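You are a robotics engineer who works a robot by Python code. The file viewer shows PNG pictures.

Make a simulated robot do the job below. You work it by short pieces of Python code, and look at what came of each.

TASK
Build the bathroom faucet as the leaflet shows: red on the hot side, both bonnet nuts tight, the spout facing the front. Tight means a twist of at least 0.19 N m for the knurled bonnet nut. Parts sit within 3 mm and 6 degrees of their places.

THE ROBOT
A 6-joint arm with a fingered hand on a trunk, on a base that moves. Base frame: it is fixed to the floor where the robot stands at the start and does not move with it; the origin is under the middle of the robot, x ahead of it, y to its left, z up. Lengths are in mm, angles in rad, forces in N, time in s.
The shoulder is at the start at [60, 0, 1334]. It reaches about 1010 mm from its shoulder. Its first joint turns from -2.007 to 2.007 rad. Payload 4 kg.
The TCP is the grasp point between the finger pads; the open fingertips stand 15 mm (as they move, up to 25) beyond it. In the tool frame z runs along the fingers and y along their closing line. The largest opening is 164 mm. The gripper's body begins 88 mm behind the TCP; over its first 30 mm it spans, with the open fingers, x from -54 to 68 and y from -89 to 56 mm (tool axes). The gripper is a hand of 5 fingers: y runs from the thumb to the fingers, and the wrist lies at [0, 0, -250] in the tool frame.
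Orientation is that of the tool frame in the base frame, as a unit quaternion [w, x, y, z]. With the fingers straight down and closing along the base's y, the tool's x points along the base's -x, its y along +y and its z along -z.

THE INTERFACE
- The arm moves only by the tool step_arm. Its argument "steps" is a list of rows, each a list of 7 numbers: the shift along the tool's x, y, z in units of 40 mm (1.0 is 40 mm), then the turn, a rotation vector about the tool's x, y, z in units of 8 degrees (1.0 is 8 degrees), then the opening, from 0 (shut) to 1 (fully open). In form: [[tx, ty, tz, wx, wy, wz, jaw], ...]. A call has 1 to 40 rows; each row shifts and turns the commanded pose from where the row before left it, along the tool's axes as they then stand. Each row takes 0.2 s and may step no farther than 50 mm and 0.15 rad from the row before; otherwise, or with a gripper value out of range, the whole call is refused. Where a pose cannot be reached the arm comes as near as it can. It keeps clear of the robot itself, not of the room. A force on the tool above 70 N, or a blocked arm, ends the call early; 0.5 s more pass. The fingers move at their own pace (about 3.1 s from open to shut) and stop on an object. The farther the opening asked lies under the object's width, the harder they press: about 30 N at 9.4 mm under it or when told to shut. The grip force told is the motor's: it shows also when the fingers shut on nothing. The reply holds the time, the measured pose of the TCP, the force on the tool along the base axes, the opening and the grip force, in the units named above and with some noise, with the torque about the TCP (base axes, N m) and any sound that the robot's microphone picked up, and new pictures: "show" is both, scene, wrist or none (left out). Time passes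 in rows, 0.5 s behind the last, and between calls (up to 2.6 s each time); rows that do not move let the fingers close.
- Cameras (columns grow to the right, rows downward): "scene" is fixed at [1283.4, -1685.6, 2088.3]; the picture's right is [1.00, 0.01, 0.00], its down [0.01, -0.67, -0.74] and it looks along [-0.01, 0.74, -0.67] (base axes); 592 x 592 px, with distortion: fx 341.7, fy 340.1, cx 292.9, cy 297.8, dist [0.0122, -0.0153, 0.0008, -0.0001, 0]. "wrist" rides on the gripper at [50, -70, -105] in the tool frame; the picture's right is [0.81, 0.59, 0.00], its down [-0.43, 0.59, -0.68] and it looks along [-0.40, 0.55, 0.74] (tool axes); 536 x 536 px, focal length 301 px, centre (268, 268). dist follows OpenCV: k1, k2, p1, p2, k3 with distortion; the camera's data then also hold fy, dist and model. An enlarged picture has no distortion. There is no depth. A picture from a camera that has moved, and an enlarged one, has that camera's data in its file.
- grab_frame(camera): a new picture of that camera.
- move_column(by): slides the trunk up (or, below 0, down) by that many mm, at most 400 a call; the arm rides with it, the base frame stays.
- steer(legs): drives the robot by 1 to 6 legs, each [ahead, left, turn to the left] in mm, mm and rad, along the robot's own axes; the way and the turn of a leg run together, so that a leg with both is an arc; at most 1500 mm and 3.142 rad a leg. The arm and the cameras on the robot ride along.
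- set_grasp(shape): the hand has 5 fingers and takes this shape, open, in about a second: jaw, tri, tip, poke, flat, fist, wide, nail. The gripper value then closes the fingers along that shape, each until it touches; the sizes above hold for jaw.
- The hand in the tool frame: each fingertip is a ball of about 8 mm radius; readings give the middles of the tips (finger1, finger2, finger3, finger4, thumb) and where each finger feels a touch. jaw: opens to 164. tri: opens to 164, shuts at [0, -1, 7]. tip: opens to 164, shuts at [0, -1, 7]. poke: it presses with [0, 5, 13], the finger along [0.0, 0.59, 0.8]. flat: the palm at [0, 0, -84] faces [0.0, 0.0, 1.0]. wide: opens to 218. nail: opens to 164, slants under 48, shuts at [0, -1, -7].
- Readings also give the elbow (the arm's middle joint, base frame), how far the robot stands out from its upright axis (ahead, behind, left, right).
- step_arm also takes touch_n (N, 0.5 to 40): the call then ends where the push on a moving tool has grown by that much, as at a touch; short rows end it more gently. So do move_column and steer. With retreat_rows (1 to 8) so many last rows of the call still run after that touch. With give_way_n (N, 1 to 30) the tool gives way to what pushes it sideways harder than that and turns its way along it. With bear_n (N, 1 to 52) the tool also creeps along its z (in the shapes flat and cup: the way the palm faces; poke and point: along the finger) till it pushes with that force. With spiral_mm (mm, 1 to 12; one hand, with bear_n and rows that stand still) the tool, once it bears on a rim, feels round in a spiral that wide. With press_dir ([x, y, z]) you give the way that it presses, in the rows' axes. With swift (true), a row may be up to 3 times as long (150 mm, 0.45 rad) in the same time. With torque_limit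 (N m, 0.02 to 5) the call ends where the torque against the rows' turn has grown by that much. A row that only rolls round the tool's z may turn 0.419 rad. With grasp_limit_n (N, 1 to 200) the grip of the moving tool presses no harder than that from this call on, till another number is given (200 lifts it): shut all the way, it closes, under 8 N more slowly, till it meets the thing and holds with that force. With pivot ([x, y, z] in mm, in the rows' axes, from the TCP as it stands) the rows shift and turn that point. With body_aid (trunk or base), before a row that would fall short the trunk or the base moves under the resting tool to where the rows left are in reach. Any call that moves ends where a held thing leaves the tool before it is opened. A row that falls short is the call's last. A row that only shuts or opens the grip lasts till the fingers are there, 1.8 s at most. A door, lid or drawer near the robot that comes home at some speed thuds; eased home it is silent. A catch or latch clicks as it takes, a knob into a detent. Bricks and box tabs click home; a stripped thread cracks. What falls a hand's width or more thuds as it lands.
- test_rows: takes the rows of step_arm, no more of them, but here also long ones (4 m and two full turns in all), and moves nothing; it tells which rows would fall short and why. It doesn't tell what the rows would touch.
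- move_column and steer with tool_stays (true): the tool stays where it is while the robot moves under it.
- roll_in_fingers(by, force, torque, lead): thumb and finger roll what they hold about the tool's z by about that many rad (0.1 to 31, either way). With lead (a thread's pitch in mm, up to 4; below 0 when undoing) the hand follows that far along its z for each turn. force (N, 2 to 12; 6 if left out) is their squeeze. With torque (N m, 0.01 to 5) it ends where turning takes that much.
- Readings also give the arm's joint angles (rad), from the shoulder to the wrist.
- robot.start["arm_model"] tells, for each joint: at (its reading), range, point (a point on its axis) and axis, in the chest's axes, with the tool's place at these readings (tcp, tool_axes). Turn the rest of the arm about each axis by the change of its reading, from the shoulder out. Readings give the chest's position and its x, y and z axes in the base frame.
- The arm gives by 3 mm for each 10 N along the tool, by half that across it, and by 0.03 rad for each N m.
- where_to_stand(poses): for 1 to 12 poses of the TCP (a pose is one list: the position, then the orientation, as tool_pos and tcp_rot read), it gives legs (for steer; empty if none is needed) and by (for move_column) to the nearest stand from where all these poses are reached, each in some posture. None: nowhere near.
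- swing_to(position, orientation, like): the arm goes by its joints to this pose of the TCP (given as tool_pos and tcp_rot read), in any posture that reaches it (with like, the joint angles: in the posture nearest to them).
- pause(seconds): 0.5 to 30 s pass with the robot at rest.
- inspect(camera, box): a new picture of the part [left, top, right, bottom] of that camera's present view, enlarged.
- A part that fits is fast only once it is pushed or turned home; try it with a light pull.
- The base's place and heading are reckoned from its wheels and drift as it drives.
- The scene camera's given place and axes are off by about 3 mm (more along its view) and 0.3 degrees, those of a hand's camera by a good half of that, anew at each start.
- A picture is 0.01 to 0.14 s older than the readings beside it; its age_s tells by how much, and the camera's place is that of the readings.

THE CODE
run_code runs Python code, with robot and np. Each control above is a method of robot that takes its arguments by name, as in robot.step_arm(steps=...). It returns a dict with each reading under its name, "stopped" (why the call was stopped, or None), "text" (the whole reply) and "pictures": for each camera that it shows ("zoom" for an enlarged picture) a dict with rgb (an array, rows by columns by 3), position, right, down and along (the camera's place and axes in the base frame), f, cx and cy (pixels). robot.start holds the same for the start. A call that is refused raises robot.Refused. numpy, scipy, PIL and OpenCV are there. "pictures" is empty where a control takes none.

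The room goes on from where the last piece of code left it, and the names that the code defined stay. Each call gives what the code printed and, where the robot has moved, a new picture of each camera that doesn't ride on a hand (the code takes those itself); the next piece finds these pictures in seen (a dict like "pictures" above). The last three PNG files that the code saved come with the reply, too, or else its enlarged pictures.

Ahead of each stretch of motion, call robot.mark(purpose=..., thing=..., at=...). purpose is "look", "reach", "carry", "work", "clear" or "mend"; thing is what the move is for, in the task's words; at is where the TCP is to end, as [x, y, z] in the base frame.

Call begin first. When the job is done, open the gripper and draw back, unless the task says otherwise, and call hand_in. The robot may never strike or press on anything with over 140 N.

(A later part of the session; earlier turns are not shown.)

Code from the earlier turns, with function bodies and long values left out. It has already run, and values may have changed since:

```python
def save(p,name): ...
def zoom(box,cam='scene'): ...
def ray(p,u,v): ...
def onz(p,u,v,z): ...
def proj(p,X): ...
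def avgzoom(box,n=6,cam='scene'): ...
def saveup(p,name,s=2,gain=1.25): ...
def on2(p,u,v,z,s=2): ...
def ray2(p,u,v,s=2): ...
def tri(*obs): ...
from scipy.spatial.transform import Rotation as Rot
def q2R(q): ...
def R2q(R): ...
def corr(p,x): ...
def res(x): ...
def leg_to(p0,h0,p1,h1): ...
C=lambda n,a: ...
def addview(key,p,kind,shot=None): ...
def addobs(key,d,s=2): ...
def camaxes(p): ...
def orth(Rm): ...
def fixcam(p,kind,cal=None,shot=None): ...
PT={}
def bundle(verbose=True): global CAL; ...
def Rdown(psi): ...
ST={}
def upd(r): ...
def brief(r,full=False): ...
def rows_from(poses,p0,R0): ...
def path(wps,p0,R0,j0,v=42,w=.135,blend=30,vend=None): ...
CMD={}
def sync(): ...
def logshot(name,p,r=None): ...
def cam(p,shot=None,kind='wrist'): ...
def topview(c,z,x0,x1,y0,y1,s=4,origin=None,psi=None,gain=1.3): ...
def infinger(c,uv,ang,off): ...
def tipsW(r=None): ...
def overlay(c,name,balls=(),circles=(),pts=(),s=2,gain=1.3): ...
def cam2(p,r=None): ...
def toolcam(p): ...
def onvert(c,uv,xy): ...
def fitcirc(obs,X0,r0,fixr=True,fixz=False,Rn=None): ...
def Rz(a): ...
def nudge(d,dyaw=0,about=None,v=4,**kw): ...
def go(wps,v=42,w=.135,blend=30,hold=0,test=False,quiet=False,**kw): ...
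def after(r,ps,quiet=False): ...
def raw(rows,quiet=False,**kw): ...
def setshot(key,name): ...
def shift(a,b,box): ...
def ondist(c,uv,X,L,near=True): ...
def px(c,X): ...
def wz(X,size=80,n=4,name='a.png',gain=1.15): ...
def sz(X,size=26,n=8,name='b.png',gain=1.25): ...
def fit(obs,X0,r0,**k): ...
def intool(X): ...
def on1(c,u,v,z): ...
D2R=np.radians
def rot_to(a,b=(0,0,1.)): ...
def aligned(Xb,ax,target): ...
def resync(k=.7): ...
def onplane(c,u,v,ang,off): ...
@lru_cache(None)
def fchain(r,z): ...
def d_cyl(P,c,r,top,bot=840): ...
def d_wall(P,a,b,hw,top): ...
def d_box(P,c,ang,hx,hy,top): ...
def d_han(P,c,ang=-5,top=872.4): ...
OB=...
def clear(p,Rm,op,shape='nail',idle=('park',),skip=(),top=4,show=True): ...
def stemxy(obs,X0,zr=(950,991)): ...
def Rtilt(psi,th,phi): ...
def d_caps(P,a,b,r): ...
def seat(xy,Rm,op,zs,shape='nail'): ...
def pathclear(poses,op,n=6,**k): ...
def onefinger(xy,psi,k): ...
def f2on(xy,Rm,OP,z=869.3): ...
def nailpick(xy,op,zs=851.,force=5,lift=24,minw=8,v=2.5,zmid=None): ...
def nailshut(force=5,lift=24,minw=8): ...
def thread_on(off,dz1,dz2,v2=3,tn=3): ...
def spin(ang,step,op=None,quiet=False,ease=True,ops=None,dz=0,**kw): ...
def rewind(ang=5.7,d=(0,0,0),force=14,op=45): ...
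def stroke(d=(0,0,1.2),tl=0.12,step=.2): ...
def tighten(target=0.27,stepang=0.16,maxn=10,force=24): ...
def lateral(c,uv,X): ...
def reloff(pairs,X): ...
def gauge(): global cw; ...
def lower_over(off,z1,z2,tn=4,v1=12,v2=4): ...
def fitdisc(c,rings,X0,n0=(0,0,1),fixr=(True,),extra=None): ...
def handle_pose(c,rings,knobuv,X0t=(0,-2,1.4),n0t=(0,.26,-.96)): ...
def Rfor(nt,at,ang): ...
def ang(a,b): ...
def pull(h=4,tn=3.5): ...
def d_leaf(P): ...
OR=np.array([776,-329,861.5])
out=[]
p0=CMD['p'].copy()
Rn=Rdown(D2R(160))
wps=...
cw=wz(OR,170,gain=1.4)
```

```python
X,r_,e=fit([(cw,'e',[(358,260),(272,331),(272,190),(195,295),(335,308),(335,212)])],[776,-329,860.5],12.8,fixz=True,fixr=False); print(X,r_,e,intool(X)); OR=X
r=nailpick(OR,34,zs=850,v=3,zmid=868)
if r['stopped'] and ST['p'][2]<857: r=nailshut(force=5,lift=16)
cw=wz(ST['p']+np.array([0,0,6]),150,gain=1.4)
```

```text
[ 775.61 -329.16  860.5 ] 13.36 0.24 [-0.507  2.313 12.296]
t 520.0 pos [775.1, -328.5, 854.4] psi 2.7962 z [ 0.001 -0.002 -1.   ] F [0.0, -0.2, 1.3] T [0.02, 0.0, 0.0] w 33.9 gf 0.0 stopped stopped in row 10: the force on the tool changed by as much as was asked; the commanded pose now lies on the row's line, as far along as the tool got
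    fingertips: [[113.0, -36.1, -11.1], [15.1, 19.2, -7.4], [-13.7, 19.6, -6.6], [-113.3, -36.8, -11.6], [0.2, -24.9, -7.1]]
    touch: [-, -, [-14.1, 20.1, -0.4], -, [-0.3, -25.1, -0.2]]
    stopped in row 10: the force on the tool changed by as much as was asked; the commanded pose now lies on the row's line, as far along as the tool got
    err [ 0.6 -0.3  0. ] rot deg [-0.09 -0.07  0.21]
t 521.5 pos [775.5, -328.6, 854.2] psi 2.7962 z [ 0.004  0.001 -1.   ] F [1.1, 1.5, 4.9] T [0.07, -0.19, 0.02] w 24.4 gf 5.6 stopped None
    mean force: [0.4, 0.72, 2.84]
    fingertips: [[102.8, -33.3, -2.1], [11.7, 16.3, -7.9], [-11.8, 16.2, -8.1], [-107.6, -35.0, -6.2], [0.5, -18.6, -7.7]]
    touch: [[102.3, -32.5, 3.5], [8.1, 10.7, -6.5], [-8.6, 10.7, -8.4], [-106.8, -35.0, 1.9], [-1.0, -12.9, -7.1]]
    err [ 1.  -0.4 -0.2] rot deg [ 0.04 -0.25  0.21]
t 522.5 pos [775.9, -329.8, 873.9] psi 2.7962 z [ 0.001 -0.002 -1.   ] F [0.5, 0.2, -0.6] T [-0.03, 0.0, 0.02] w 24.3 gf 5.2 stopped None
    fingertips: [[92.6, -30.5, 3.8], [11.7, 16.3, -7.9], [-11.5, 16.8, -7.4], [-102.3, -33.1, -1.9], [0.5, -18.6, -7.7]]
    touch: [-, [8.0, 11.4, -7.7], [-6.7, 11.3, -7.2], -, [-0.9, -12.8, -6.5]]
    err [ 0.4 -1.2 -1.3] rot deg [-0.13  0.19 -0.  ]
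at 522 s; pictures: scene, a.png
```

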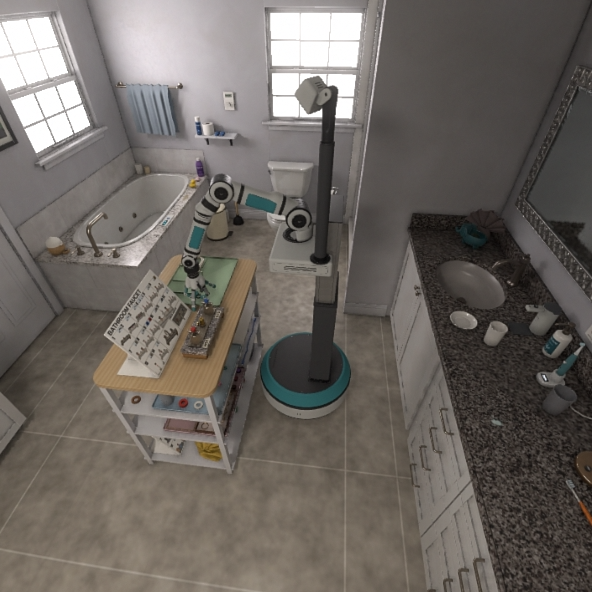

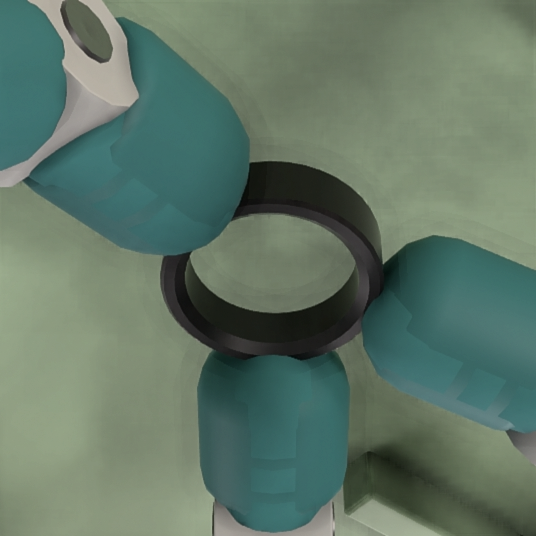

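```python
X,r_,e=fit([(cw,'e',[(383,278),(272,359),(275,196),(161,278),(190,335),(352,338),(350,220)])],ST['p']+[0,0,7],13.3,fixz=False); print(X,r_,e,intool(X)); RT=intool(X)
del OB['oring']
robot.mark(purpose='carry',thing='O-ring',at=[858.2,-580.5,925])
Rn=Rdown(D2R(283.5)); t=np.array([858.0,-581.3])-(Rn@np.r_[RT[:2],0])[:2]
p0=CMD['p'].copy()
wps=[(p0+[0,0,105],Rdown(D2R(164)),None),(np.array([810,-420,1030.]),Rdown(D2R(215)),None),(np.r_[t,1030.],Rn,None),(np.r_[t,970.],Rn,None)]
print(pathclear([(p0,CMD['R'])]+[(w[0],w[1]) for w in wps],24,n=12,idle=('park','creep'),skip=('plate',)))
r=go(wps,v=38,blend=16)
cw=wz(ST['p']+np.array([0,0,-10]),170,gain=1.3)
cs=sz(ST['p']+[0,0,-15],27,gain=1.3)
```

```text
[ 775.077 -329.504  882.07 ] 13.3 1.0 [ 0.01   0.862 -8.171]
[(8.7, 'floor', 'f1c-d', 0.0), (10.6, 'cold', 'f1c-d', 0.73), (23.2, 'cold', 'f1c-d', 0.0), (18.3, 'hot', 'f3-m', 1.0)]
t 527.4 pos [857.8, -580.2, 969.5] psi 4.9430 z [-0.001 -0.01  -1.   ] F [0.4, 0.3, -0.3] T [0.01, 0.03, 0.02] w 24.8 gf 5.1 stopped None
    fingertips: [[92.6, -30.5, 3.8], [11.7, 16.3, -7.9], [-11.5, 16.8, -7.4], [-102.3, -33.1, -1.9], [0.5, -18.6, -7.7]]
    touch: [-, [8.8, 11.1, -8.3], [-7.8, 11.2, -8.0], -, [-0.9, -12.6, -6.6]]
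    err [ 0.   0.3 -0.5] rot deg [-0.58  0.05 -0.29]
at 527 s; pictures: scene, a.png, b.png
```

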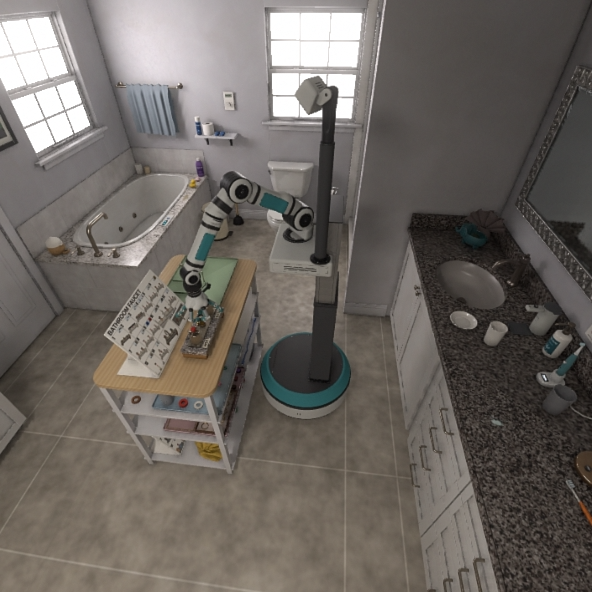

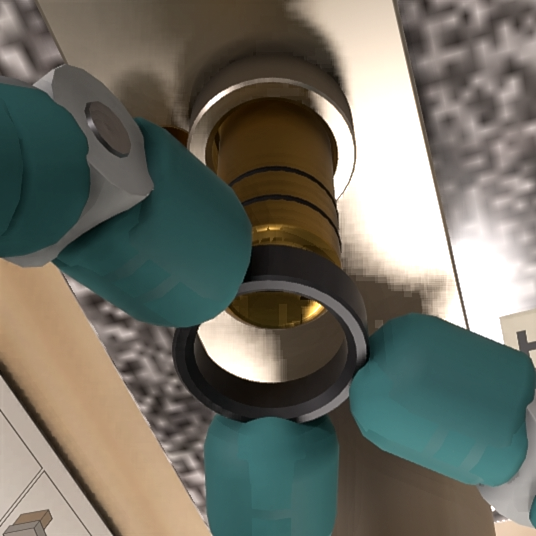

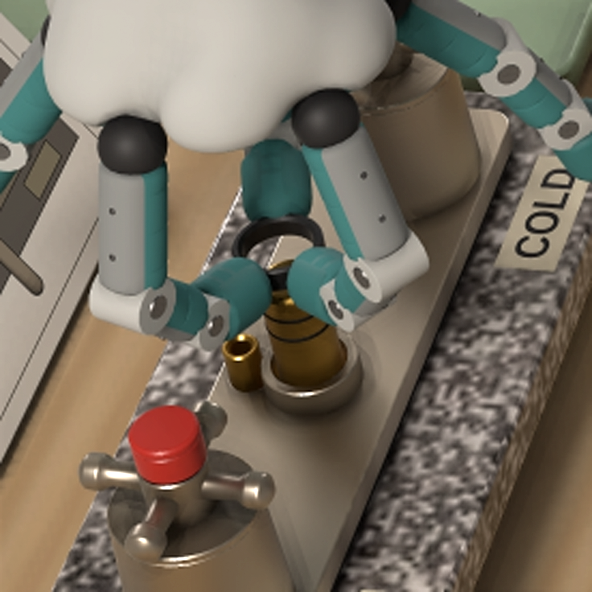

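```python
off,A,b=reloff([(cw,(270,351),(279,185)),(cs,(279,243),(301,335))],ST['p']); print(off,b)
Xr,r_,e=fit([(cw,'e',[(367,350),(270,423),(272,280),(174,350),(200,402),(338,405),(338,300)])],ST['p']+[0,0,8],13.3); print('ring',Xr,intool(Xr),e)
oa=np.array([858.1,-581.7])-Xr[:2]; print(oa)
off=.5*off+.5*oa; print(off)
if np.linalg.norm(off)<4:
    r=thread_on(list(off),4.0,16,v2=2.5,tn=3.5)
    if not r['stopped']: r=go([(CMD['p']+np.array([0,0,-30.]),None,None)],v=5,touch_n=3.5)
cw=wz(ST['p']+np.array([0,0,5]),200,gain=1.2)
cs=sz(ST['p']+[0,0,15],27,gain=1.3)
```

```text
[ 0.607 -2.542] [-1.55 -0.38]
ring [ 857.539 -581.757  977.499] [-0.635  1.533 -7.983] 0.68
[0.561 0.057]
[ 0.584 -1.243]
want [ 858.384 -581.443]
t 528.5 pos [859.6, -582.7, 965.2] psi 4.9430 z [-0.001 -0.01  -1.   ] F [-0.3, 0.2, 0.6] T [0.0, 0.02, 0.02] w 23.9 gf 5.4 stopped None
    fingertips: [[92.6, -30.5, 3.8], [12.6, 16.2, -6.6], [-11.5, 16.8, -7.4], [-102.3, -33.1, -1.9], [0.5, -18.6, -7.7]]
    touch: [-, [8.6, 10.6, -7.3], [-7.4, 10.7, -7.5], -, [-0.9, -13.2, -6.6]]
    err [ 1.2 -1.  -0.8] rot deg [-0.58  0.05 -0.29]
rest [-1.216  1.257]
t 530.7 pos [858.5, -581.3, 948.8] psi 4.9430 z [-0.001 -0.01  -1.   ] F [0.4, 0.0, 0.2] T [-0.01, 0.0, -0.01] w 24.3 gf 5.1 stopped None
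    fingertips: [[92.6, -30.5, 3.8], [10.6, 15.6, -8.0], [-11.5, 16.8, -7.4], [-102.3, -33.1, -1.9], [0.5, -18.6, -7.7]]
    touch: [-, [8.2, 10.9, -8.0], [-8.6, 11.5, -8.3], -, [-1.0, -13.6, -7.3]]
    err [ 1.1 -0.6 -1.2] rot deg [-0.58  0.05 -0.29]
t 532.7 pos [858.6, -581.0, 927.4] psi 4.9430 z [-0.002 -0.004 -1.   ] F [0.0, -1.8, 1.7] T [0.01, 0.0, 0.0] w 24.1 gf 3.9 stopped stopped in row 7: the force on the tool changed by as much as was asked; the commanded pose now lies on the row's line, as far along as the tool got
    fingertips: [[99.1, -31.6, 0.3], [10.6, 15.6, -8.0], [-11.9, 15.6, -6.2], [-103.9, -32.9, -1.6], [0.5, -18.6, -7.7]]
    touch: [-, [9.7, 11.3, -7.4], [-6.9, 11.1, -6.8], -, [-0.1, -12.5, -6.5]]
    stopped in row 7: the force on the tool changed by as much as was asked; the commanded pose now lies on the row's line, as far along as the tool got
    err [ 1.2 -0.3  0. ] rot deg [-0.24  0.09 -0.29]
at 533 s; pictures: scene, a.png, b.png
```

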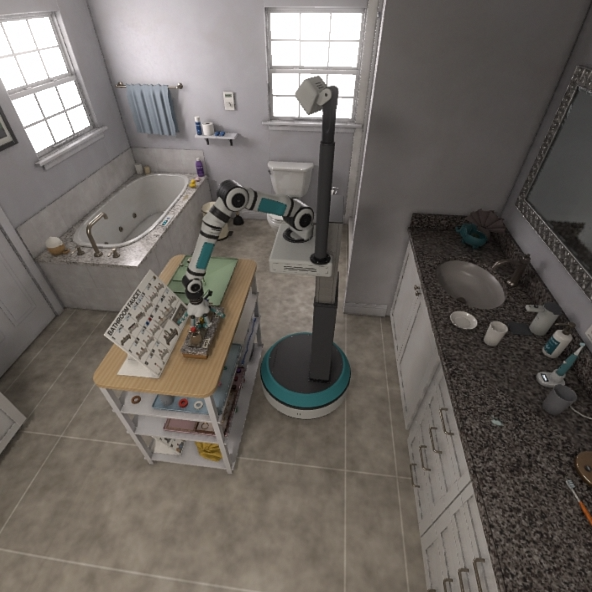

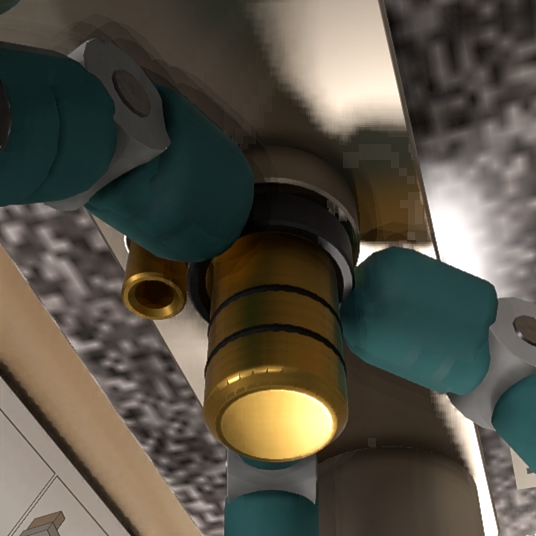

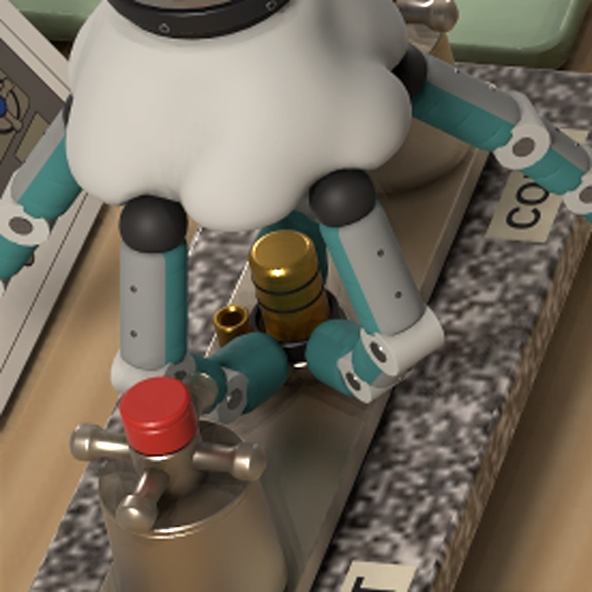

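```python
Xt,r_,e=fit([(cw,'e',[(123,292),(186,297),(152,319),(157,270)]),(cs,'c',(232,317))],[837,-578,931.4],4.6,fixr=False); print('tube',Xt,r_,e)
Xp,r_,e=fit([(cw,'e',[(221,423),(334,425),(277,460),(278,388)]),(cs,'c',(282,254))],[858,-580,961.2],7.7,fixr=False); print('post',Xp,r_,e)
print('tube hole r',fit([(cw,'e',[(136,293),(174,297),(153,309),(156,279)])],Xt,3,fixr=False,fixz=True))
TUBEW=Xt; POSTW=Xp
robot.mark(purpose='clear',thing='O-ring',at=[858,-580,1015])
r=raw([(None,None,32),(None,None,32)],quiet=True)
RD=PT['rodtop']; p0=CMD['p'].copy(); Rn=Rdown(D2R(250))
robot.mark(purpose='reach',thing='lift rod',at=[779,-206,936])
wps=[(np.r_[p0[:2],1025.],None,30),(np.array([800,-300,1018.]),Rdown(D2R(255)),22),(np.r_[RD[:2],958],Rn,20)]
r=go(wps,v=38,blend=14,grasp_limit_n=9)
cw=wz(RD+[0,0,-35],220,gain=1.3)
cs=sz(RD+[0,0,-30],27,gain=1.2)
cs1=sz(np.array([858,-580,930]),27,gain=1.2,name='c.png')
```

```text
tube [ 838.178 -579.725  931.639] 5.45 2.03
post [ 859.199 -583.104  963.155] 7.74 0.57
tube hole r (array([ 838.492, -579.543,  931.639]), np.float64(3.31), 0.86)
t 537.9 pos [780.8, -205.7, 956.7] psi 4.3627 z [-0.002 -0.002 -1.   ] F [0.4, -0.5, -0.3] T [0.02, 0.0, 0.01] w 20.0 gf 0.1 stopped None
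    fingertips: [[111.6, -36.3, -9.8], [10.5, 15.7, -7.2], [-11.4, 15.6, -7.1], [-110.8, -35.6, -8.9], [-0.3, -19.6, -7.0]]
    err [ 1.7  0.1 -1.3] rot deg [-0.09  0.13 -0.04]
at 538 s; pictures: scene, a.png, b.png, c.png
```

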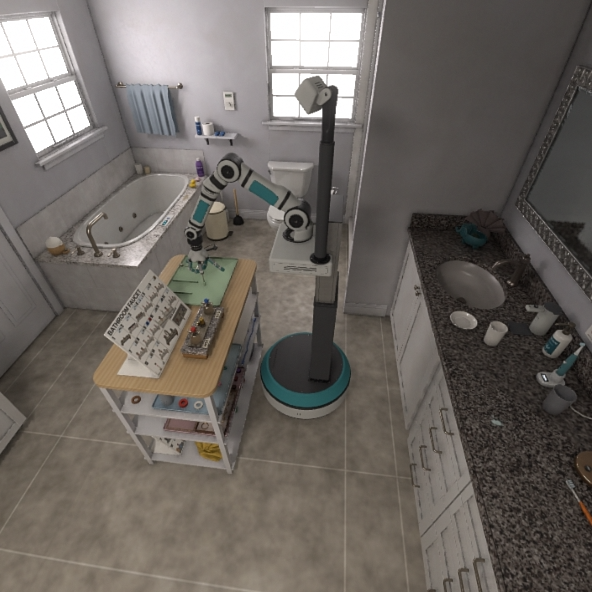

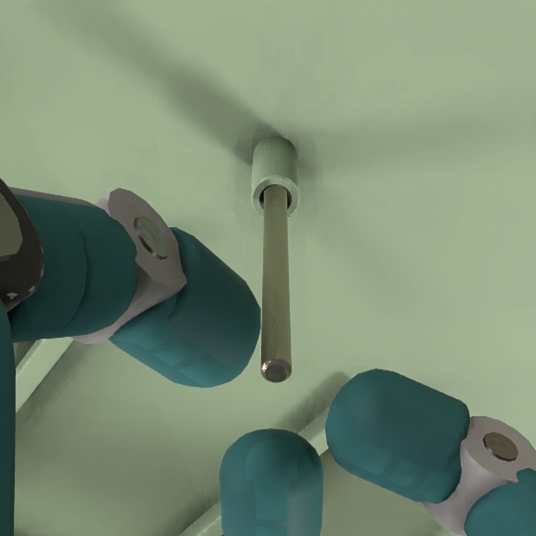

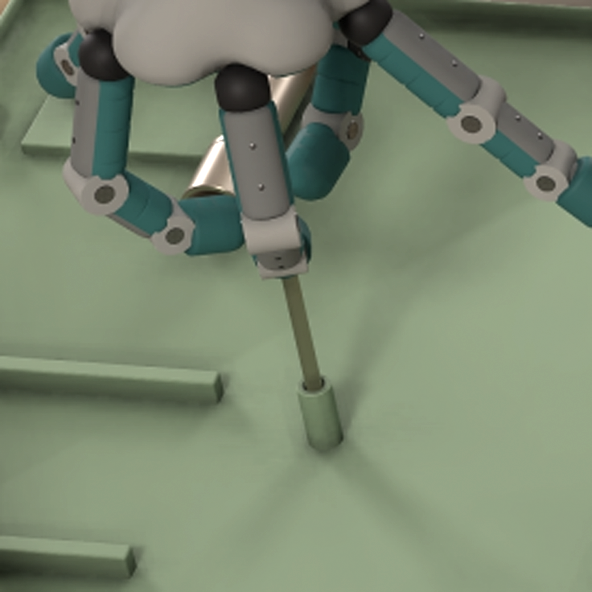

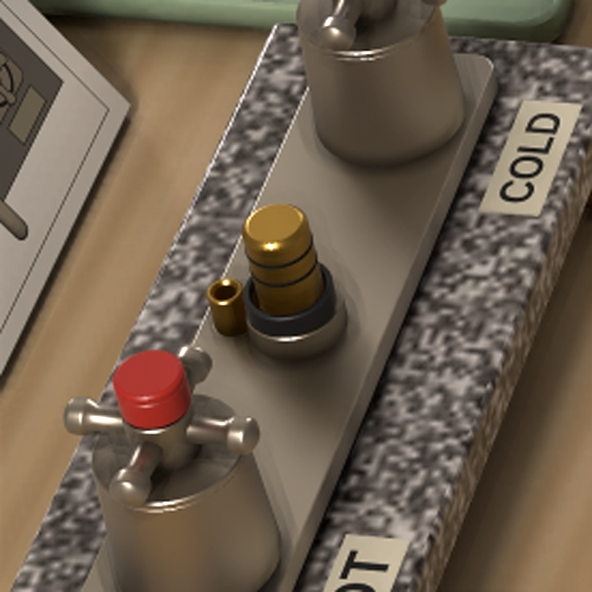

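```python
Xr=onz(cw,276,371,952.1); Xh=onz(cw,275,196,880.4); print(Xr,Xh,intool(Xr))
t=Xr[:2]+(Xh[:2]-Xr[:2])*.17
e=ST['p']-CMD['p']; t=t-.7*e[:2]
r=go([(np.r_[t,950],None,20),(np.r_[t,934],None,20)],v=6,blend=3,touch_n=3)
if not r['stopped']:
    r=raw([(None,None,0)]*3,grasp_limit_n=8)
    robot.mark(purpose='carry',thing='lift rod',at=[837,-579,1000])
    r=go([(CMD['p']+[0,0,42],None,None)],v=10)
cw=wz(ST['p']+[0,0,-30],260,gain=1.3)
cs=sz(ST['p']+[0,0,-35],30,gain=1.2)
```

```text
[ 779.024 -207.95   952.1  ] [ 779.465 -207.436  880.4  ] [-0.89   2.711  4.608]
t 539.4 pos [780.1, -206.6, 932.0] psi 4.3627 z [-0.004 -0.001 -1.   ] F [-0.7, 0.7, -0.9] T [-0.02, -0.02, 0.02] w 20.0 gf 0.1 stopped None
    fingertips: [[111.6, -36.3, -9.8], [10.5, 15.7, -7.2], [-11.4, 15.6, -7.1], [-110.8, -35.6, -8.9], [-0.3, -19.6, -7.0]]
    err [ 2.2  1.3 -2. ] rot deg [-0.07  0.25 -0.04]
t 541.3 pos [780.1, -206.7, 932.2] psi 4.3627 z [-0.004 -0.001 -1.   ] F [0.8, 0.5, 0.5] T [-0.01, -0.02, 0.02] w 2.0 gf 7.9 stopped None
    mean force: [0.16, 0.01, 0.18]
    fingertips: [[98.1, -32.0, 0.8], [7.0, 6.3, -8.0], [-6.1, 7.2, -8.1], [-95.9, -31.4, 2.0], [0.0, -8.9, -7.6]]
    touch: [-, [0.6, 3.4, -6.8], [-2.5, 2.2, -5.8], -, [-0.9, -2.5, -7.7]]
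    err [ 2.2  1.2 -1.8] rot deg [-0.07  0.25 -0.04]
t 542.8 pos [778.5, -207.9, 974.0] psi 4.3627 z [-0.004 -0.001 -1.   ] F [-0.3, 0.3, -1.4] T [-0.02, 0.01, -0.03] w 2.0 gf 8.1 stopped None
    fingertips: [[88.2, -29.0, 4.4], [5.8, 6.5, -6.5], [-6.1, 7.2, -8.1], [-89.4, -28.8, 5.1], [0.0, -8.9, -7.6]]
    touch: [-, [1.3, 3.4, -6.4], [-2.1, 2.7, -5.8], -, [0.7, -3.2, -8.3]]
    err [ 0.6  0.  -2. ] rot deg [-0.07  0.25 -0.04]
at 543 s; pictures: scene, a.png, b.png
```

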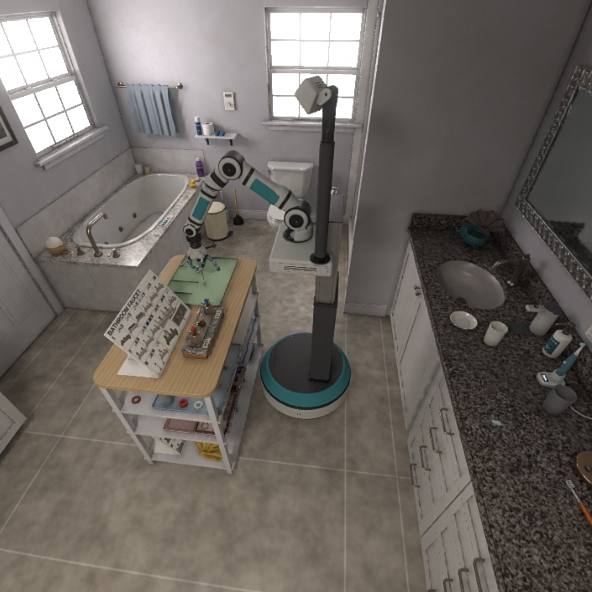

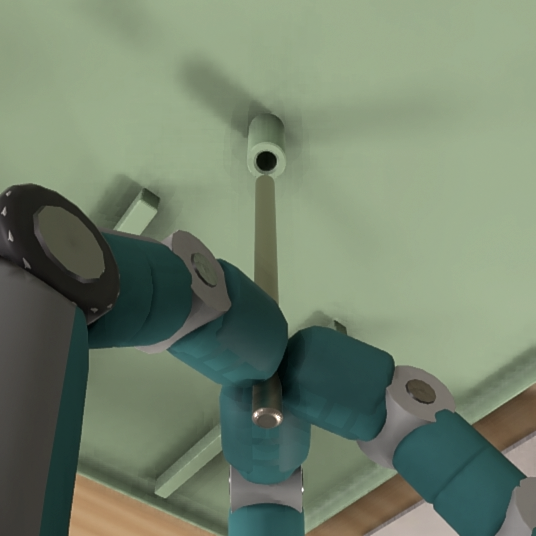

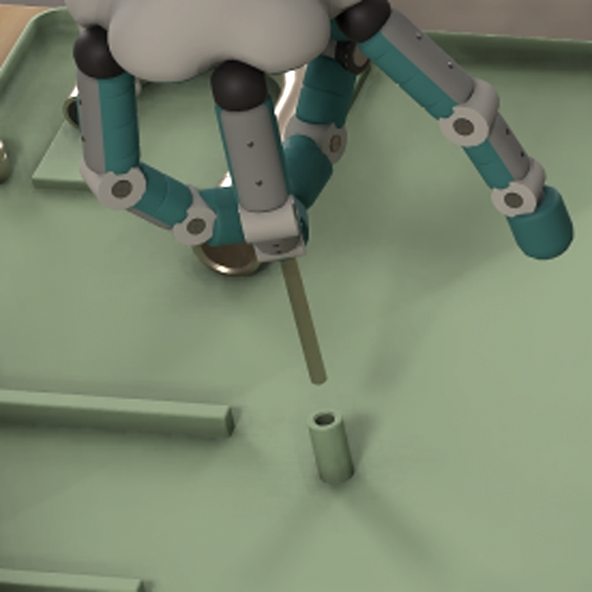

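```python
def tri2(obs):
    A=np.zeros((3,3));b=np.zeros(3)
    for c,uv in obs:
        o,d=ray(c,*uv); d=d/np.linalg.norm(d); M=np.eye(3)-np.outer(d,d); A+=M;b+=M@o
    X=np.linalg.solve(A,b); return X,[np.round(proj(c,X)-uv,1) for c,uv in obs]
Xb,e=tri2([(cw,(265,183)),(cs,(318,379))]); Xh,e2=tri2([(cw,(266,160)),(cs,(324,419))]); print('bottom',Xb,e,'holder',Xh,e2)
Xtop=onz(cw,267,418,ST['p'][2]+20); print('top',Xtop,intool(Xtop),intool(Xb))
ax=(Xtop-Xb)/np.linalg.norm(Xtop-Xb); print(ax,np.linalg.norm(Xtop-Xb))
Bt=intool(Xb); Tt=intool(Xtop)
```

```text
bottom [ 779.404 -206.077  899.499] [array([ 0.3, -0.5]), array([-0.4, -0.1])] holder [ 778.704 -206.66   881.206] [array([-0.,  0.]), array([0., 0.])]
top [ 776.545 -209.229  994.   ] [ -1.453   1.972 -19.99 ] [ 0.492 -2.221 74.495]
[-0.03  -0.033  0.999] 94.597283226122
at 543 s; pictures: none, as the robot has not moved
```

```python
Gt=np.array([-0.5,0.9,-7.]); axt=(Gt-Bt)/np.linalg.norm(Gt-Bt)
def upright(R0,axt):
    a=R0@axt; v=np.cross(a,[0,0,1.]); return Rot.from_rotvec(v/np.linalg.norm(v)*np.arccos(a[2])).as_matrix()@R0
Rn=upright(Rdown(D2R(222)),axt); TB=np.array([837.3,-578.8]); ph=np.r_[TB,939.]-Rn@Bt; print(ph,Rn[:,2])
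OB['rod']=lambda P:d_cyl(P,PT['rodtop'],6.3,880.4)
wps=[(np.array([785,-260,1045.]),Rdown(D2R(245)),None),(np.array([803,-490,1055.]),Rn,None),(ph+[-4,6,36],Rn,None),(ph,Rn,None)]
print(pathclear([(CMD['p'],CMD['R'])]+[(w[0],w[1]) for w in wps],3,n=12,idle=('park','creep'),skip=('plate',)))
resync(.7)
r=go(wps,v=38,blend=16)
cw=wz(np.r_[TB,940],110,gain=1.3)
cs=sz(np.r_[TB,965],27,gain=1.3)
```

```text
[ 838.047 -578.686 1013.525] [-0.037 -0.017 -0.999]
[(94.6, 'rod', 'th-d', 0.0), (43.4, 'cold', 'f1c-d', 0.82), (60.6, 'cold', 'f1c-d', 0.0), (40.9, 'cold', 'f4c-d', 1.0)]
t 546.0 pos [840.0, -578.9, 1013.3] psi 3.8695 z [-0.036 -0.017 -0.999] F [-0.2, 0.1, -0.7] T [-0.03, 0.02, -0.02] w 2.1 gf 8.0 stopped None
    fingertips: [[88.2, -29.0, 4.4], [5.8, 6.5, -6.5], [-6.1, 7.2, -8.1], [-89.4, -28.8, 5.1], [0.0, -8.9, -7.6]]
    touch: [-, [0.8, 2.1, -6.5], [-2.4, 2.2, -7.2], -, [-0.5, -2.2, -8.3]]
    err [ 2.  -0.2 -0.2] rot deg [-0.02 -0.04 -0.31]
at 546 s; pictures: scene, a.png, b.png
```

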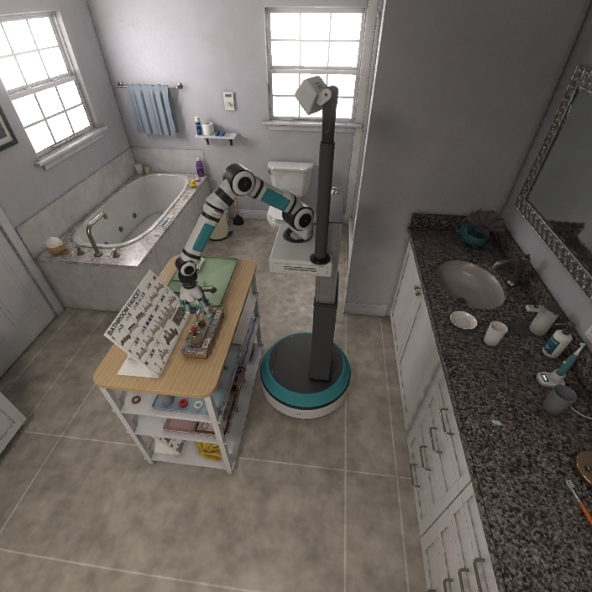

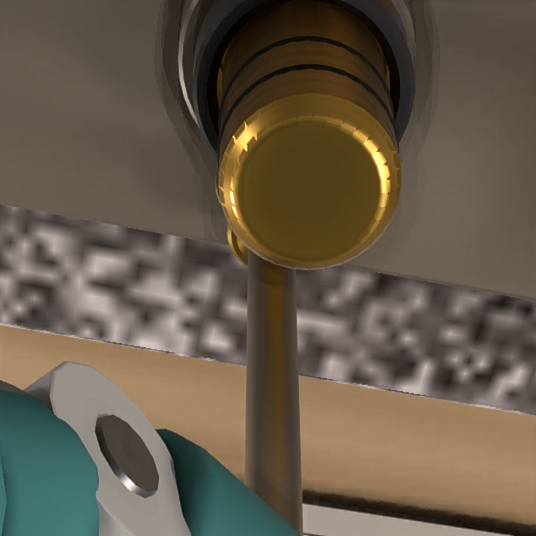

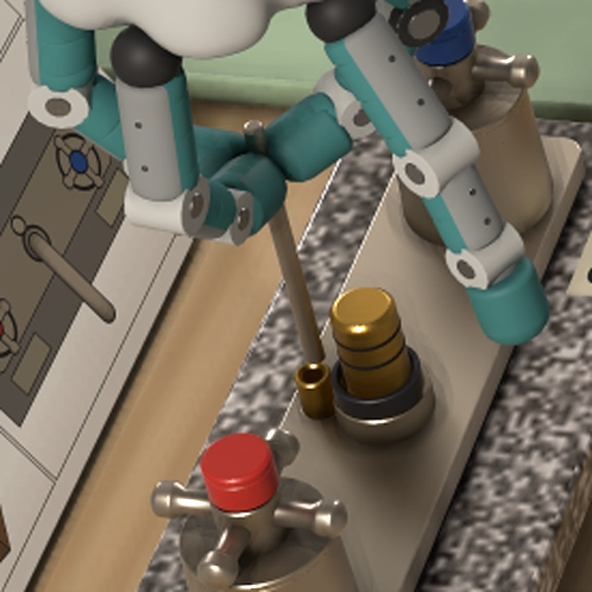

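```python
print('tube px radius',5.2*cw['f']/((np.r_[TB,931.5]-cw['position'])@cw['along']),proj(cw,np.r_[TB,931.5]))
off,A,b=reloff([(cw,(271,270),(265.5,240)),(cs,(315,357),(312,374))],np.r_[TB,935]); print(off,b)
# lean from the two views
def planeN(c,a,b):
    n=np.cross(ray(c,*a)[1],ray(c,*b)[1]); return n/np.linalg.norm(n)
ax=np.cross(planeN(cw,(271,270),(274,500)),planeN(cs,(315,357),(254,126))); ax/=np.linalg.norm(ax); ax*=np.sign(ax[2]); print('axis',ax)
```

```text
tube px radius 39.13952265686232 [267.842 236.803]
[-2.483  0.414] [ 0.67 -2.14]
axis [-0.     0.001  1.   ]
at 546 s; pictures: none, as the robot has not moved
```

```python
want=ST['p'][:2]+off
r=go([(CMD['p']+np.r_[off,-3.5],None,None)],v=2,touch_n=3)
d=want-ST['p'][:2]; print(d)
p0=CMD['p'].copy(); r=go([(p0+np.r_[d*.8,-1.5],None,None),(p0+np.r_[d*.8,-10],None,None)],v=2,blend=1,touch_n=2.5)
cw=wz(np.r_[TB,940],110,gain=1.3)
cs=sz(np.r_[TB,965],27,gain=1.3)
```

```text
t 547.1 pos [838.3, -578.9, 1009.8] psi 3.8721 z [-0.039 -0.02  -0.999] F [1.1, 0.3, -0.3] T [0.01, 0.02, 0.01] w 2.1 gf 8.4 stopped None
    fingertips: [[88.2, -29.0, 4.4], [4.8, 6.2, -8.1], [-6.1, 7.2, -8.1], [-89.4, -28.8, 5.1], [0.0, -8.9, -7.6]]
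    touch: [-, [0.8, 1.8, -7.3], [-1.6, 1.5, -7.3], -, [-0.1, -2.6, -7.6]]
    err [ 2.7 -0.6 -0.2] rot deg [-0.18  0.16 -0.16]
[-0.783  0.414]
t 548.7 pos [836.5, -577.8, 1000.4] psi 3.8721 z [-0.039 -0.02  -0.999] F [-0.7, -0.2, -0.8] T [0.0, 0.01, 0.0] w 2.1 gf 8.4 stopped None
    fingertips: [[88.2, -29.0, 4.4], [4.8, 6.2, -8.1], [-6.1, 7.2, -8.1], [-89.4, -28.8, 5.1], [0.0, -8.9, -7.6]]
    touch: [-, [0.4, 2.1, -7.1], [-2.3, 2.5, -7.0], -, [-0.8, -3.1, -7.5]]
    err [1.6 0.1 0.4] rot deg [-0.18  0.16 -0.16]
at 549 s; pictures: scene, a.png, b.png
```

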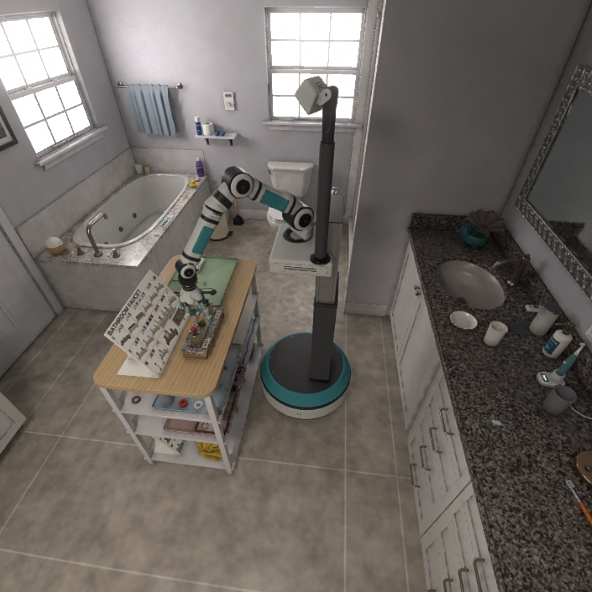

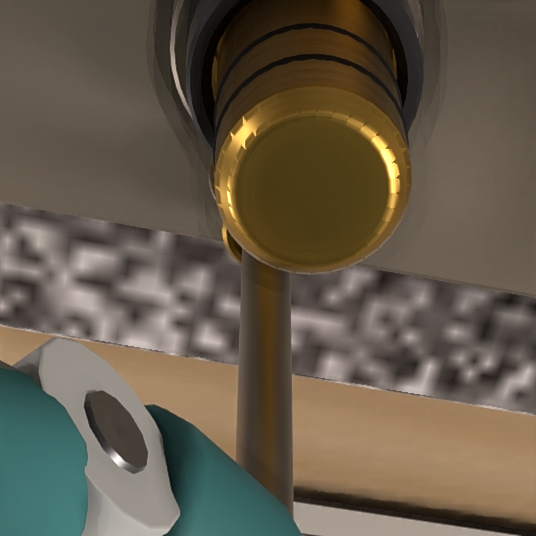

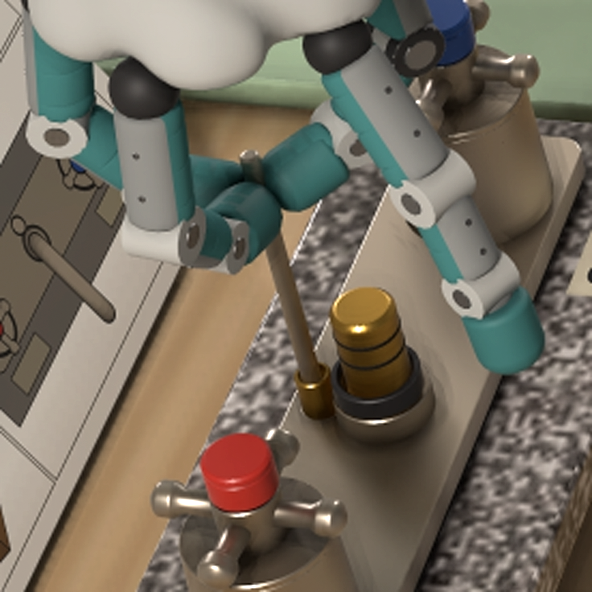

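```python
print(clear(ST['p']+[0,0,-34],ST['R'],20,'nail',('park','creep'),skip=('plate',)))
r=go([(CMD['p']+np.array([0.3,0,-34.]),None,None)],v=3.5,touch_n=3)
cw=wz(ST['p']+[0,0,-20],220,gain=1.3)
cs=sz(np.r_[TB,965],27,gain=1.3)
cs1=sz(np.array([660,-20,868]),30,name='c.png',gain=1.2)
```

```text
[(23.6, 'cold', 'th-m'), (24.7, 'hot', 'f2-m'), (35.5, 'tube', 'th-d'), (48.1, 'deck', 'f1c-d')]
t 551.0 pos [835.5, -577.8, 977.9] psi 3.8721 z [-0.039 -0.02  -0.999] F [0.4, -0.9, 1.2] T [0.01, 0.0, -0.02] w 2.5 gf 8.1 stopped stopped in row 9: the force on the tool changed by as much as was asked; the commanded pose now lies on the row's line, as far along as the tool got
    fingertips: [[88.2, -29.0, 4.4], [4.8, 6.2, -8.1], [-6.1, 7.2, -8.1], [-89.4, -28.8, 5.1], [0.0, -8.9, -7.6]]
    touch: [-, [1.0, 2.8, -5.7], [-1.9, 2.7, -5.5], -, [0.0, -2.9, -6.4]]
    stopped in row 9: the force on the tool changed by as much as was asked; the commanded pose now lies on the row's line, as far along as the tool got
    err [0.4 0.1 0. ] rot deg [-0.18  0.16 -0.16]
at 551 s; pictures: scene, a.png, b.png, c.png
```

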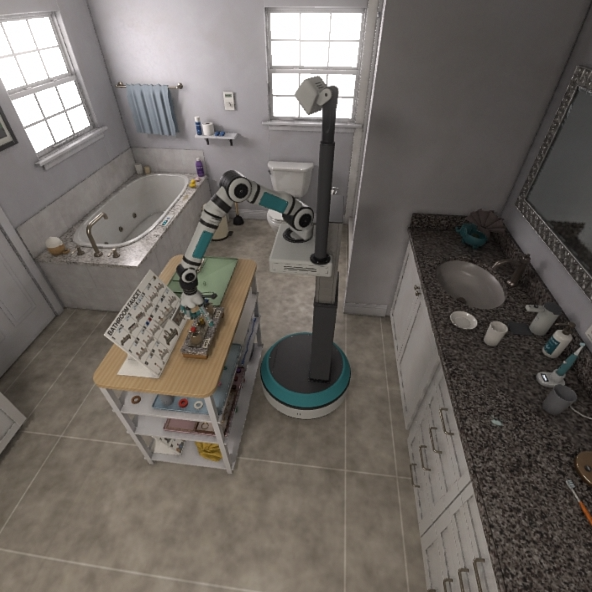

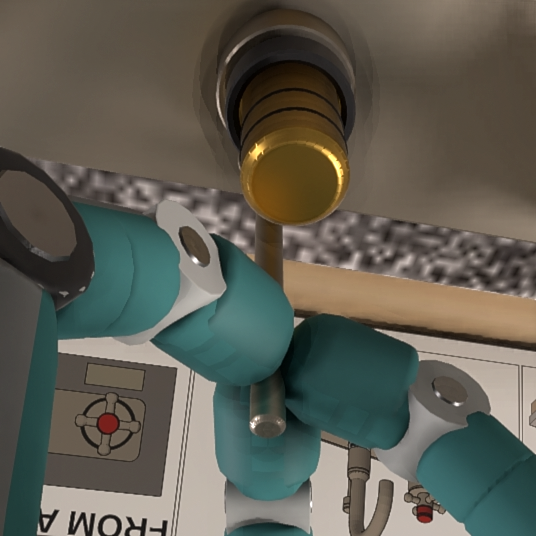

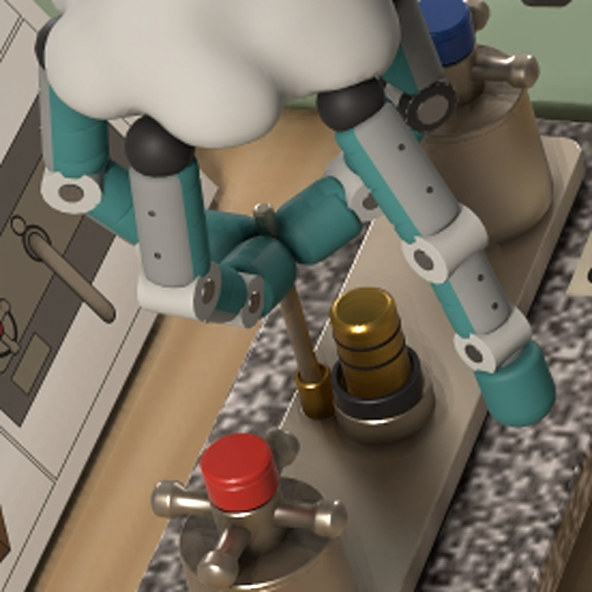

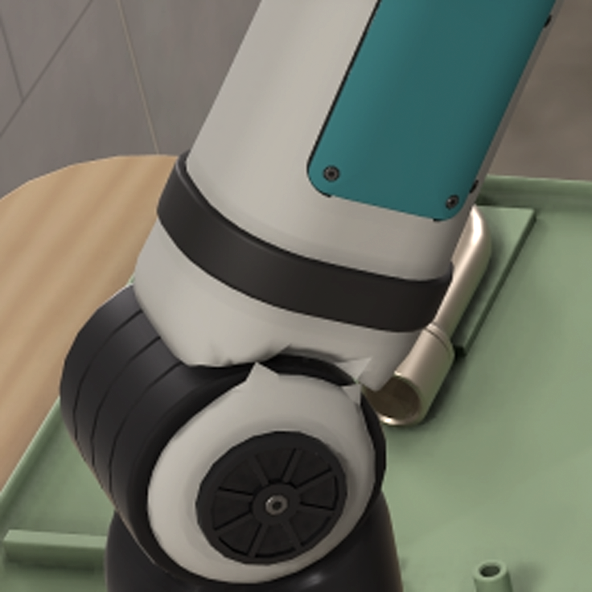

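```python
robot.mark(purpose='clear',thing='lift rod',at=[836,-578,1020])
r=raw([(None,None,20),(None,None,20)],quiet=True)
KN=PT['knob']
for psi in (150,222,280):
    print(psi); go([(CMD['p']+[0,0,45],None,None),(np.r_[KN[:2],930],Rdown(D2R(psi)),None),(np.r_[KN[:2],855],None,None)],test=True)
print(robot.where_to_stand(poses=[[float(KN[0]),float(KN[1]),855.]+[float(v) for v in R2q(Rdown(D2R(222)))]])['text'])
```

```text
150
19 rows would fall short: row 17, 18, 19 (row 17: the arm is stretched; short by 10.0 mm and 0.017 rad; the last pose is in reach with the trunk moved by -100.0 mm; with body_aid the robot looks for a place from which the rows are in reach)
fingertips at the last pose, as now bent (base frame): [[579.0, -133.0, 861.0], [585.0, -25.0, 862.0], [596.0, -6.0, 861.0], [689.0, 55.0, 862.0], [619.0, -31.0, 861.0]]
222
19 rows would fall short: row 17, 18, 19 (row 17: the arm is stretched; short by 9.0 mm and 0.0 rad; the last pose is in reach with the trunk moved by -100.0 mm; with body_aid the robot looks for a place from which the rows are in reach)
fingertips at the last pose, as now bent (base frame): [[701.0, -79.0, 861.0], [600.0, -39.0, 863.0], [586.0, -24.0, 862.0], [556.0, 84.0, 862.0], [616.0, -10.0, 862.0]]
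280
19 rows would fall short: row 17, 18, 19 (row 17: the arm is stretched; short by 9.0 mm and 0.0 rad; the last pose is in reach with the trunk moved by -100.0 mm; with body_aid the robot looks for a place from which the rows are in reach)
fingertips at the last pose, as now bent (base frame): [[704.0, 31.0, 860.0], [617.0, -34.0, 863.0], [596.0, -37.0, 862.0], [489.0, -5.0, 863.0], [600.0, -4.0, 862.0]]
legs: [[450.0, -600.0, 0.0]]
by: 0.0
at 552 s; pictures: scene
```

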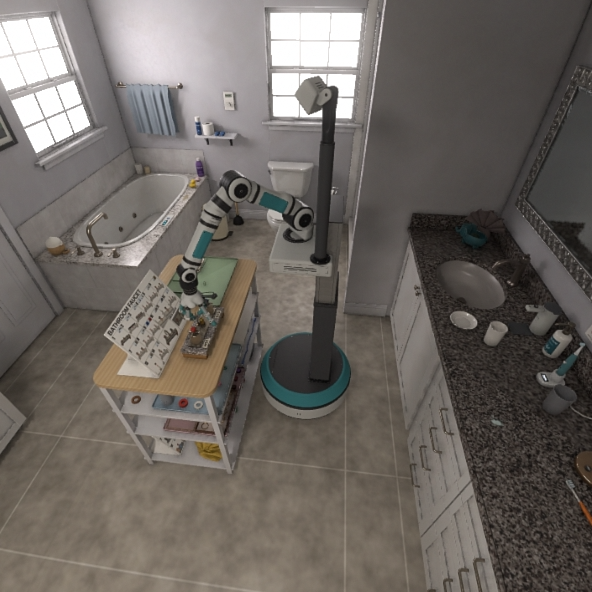

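```python
robot.mark(purpose='reach',thing='knob',at=[602,-21,858])
resync(.7)
Rn=Rdown(D2R(262))
wps=[(CMD['p']+[0,0,48],None,26),(np.array([790,-420,1075.]),Rdown(D2R(232)),26),(np.array([625,-35,1095.]),Rn,26)]
go(wps,test=True)
r=go(wps,v=42,blend=20,grasp_limit_n=9)
r=upd(robot.move_column(by=-160)); sync(); brief(r,True)
p=robot.grab_frame(camera='wrist')['pictures']['wrist']; saveup(p,'a.png',2,1.1); c=cam(cam2(p))
cs=sz(np.array([660,-20,868]),30,gain=1.2)
cs1=sz(np.array([848,-580,960]),27,name='c.png')
```

```text
17 rows every row is in reach
fingertips at the last pose, as now bent (base frame): [[736.0, -16.0, 1102.0], [633.0, -51.0, 1104.0], [613.0, -48.0, 1103.0], [520.0, 15.0, 1104.0], [627.0, -18.0, 1103.0]]
t 556.5 pos [622.6, -36.5, 1096.2] psi 4.5763 z [ 0.     0.002 -1.   ] F [-0.7, -0.7, -0.2] T [0.02, 0.02, 0.01] w 25.6 gf 0.0 stopped None
    fingertips: [[109.5, -35.5, -7.8], [11.6, 17.0, -8.6], [-12.8, 17.1, -7.5], [-111.8, -35.5, -10.9], [0.1, -21.4, -6.9]]
    err [-2.4 -1.5  1.2] rot deg [ 0.11 -0.01  0.2 ]
t 559.0 pos [624.4, -34.5, 936.6] psi 4.5743 z [ 0.     0.002 -1.   ] F [0.3, 0.3, -0.5] T [0.02, -0.02, 0.0] w 25.6 gf 0.0 stopped None
    fingertips: [[109.5, -35.5, -7.8], [11.6, 17.0, -8.6], [-12.8, 17.1, -7.5], [-111.8, -35.5, -10.9], [0.1, -21.4, -6.9]]
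    joint angles: [0.222, 1.08, 0.0, 0.88, 0.0, 1.18, -1.765]
at 559 s; pictures: scene, a.png, b.png, c.png
```

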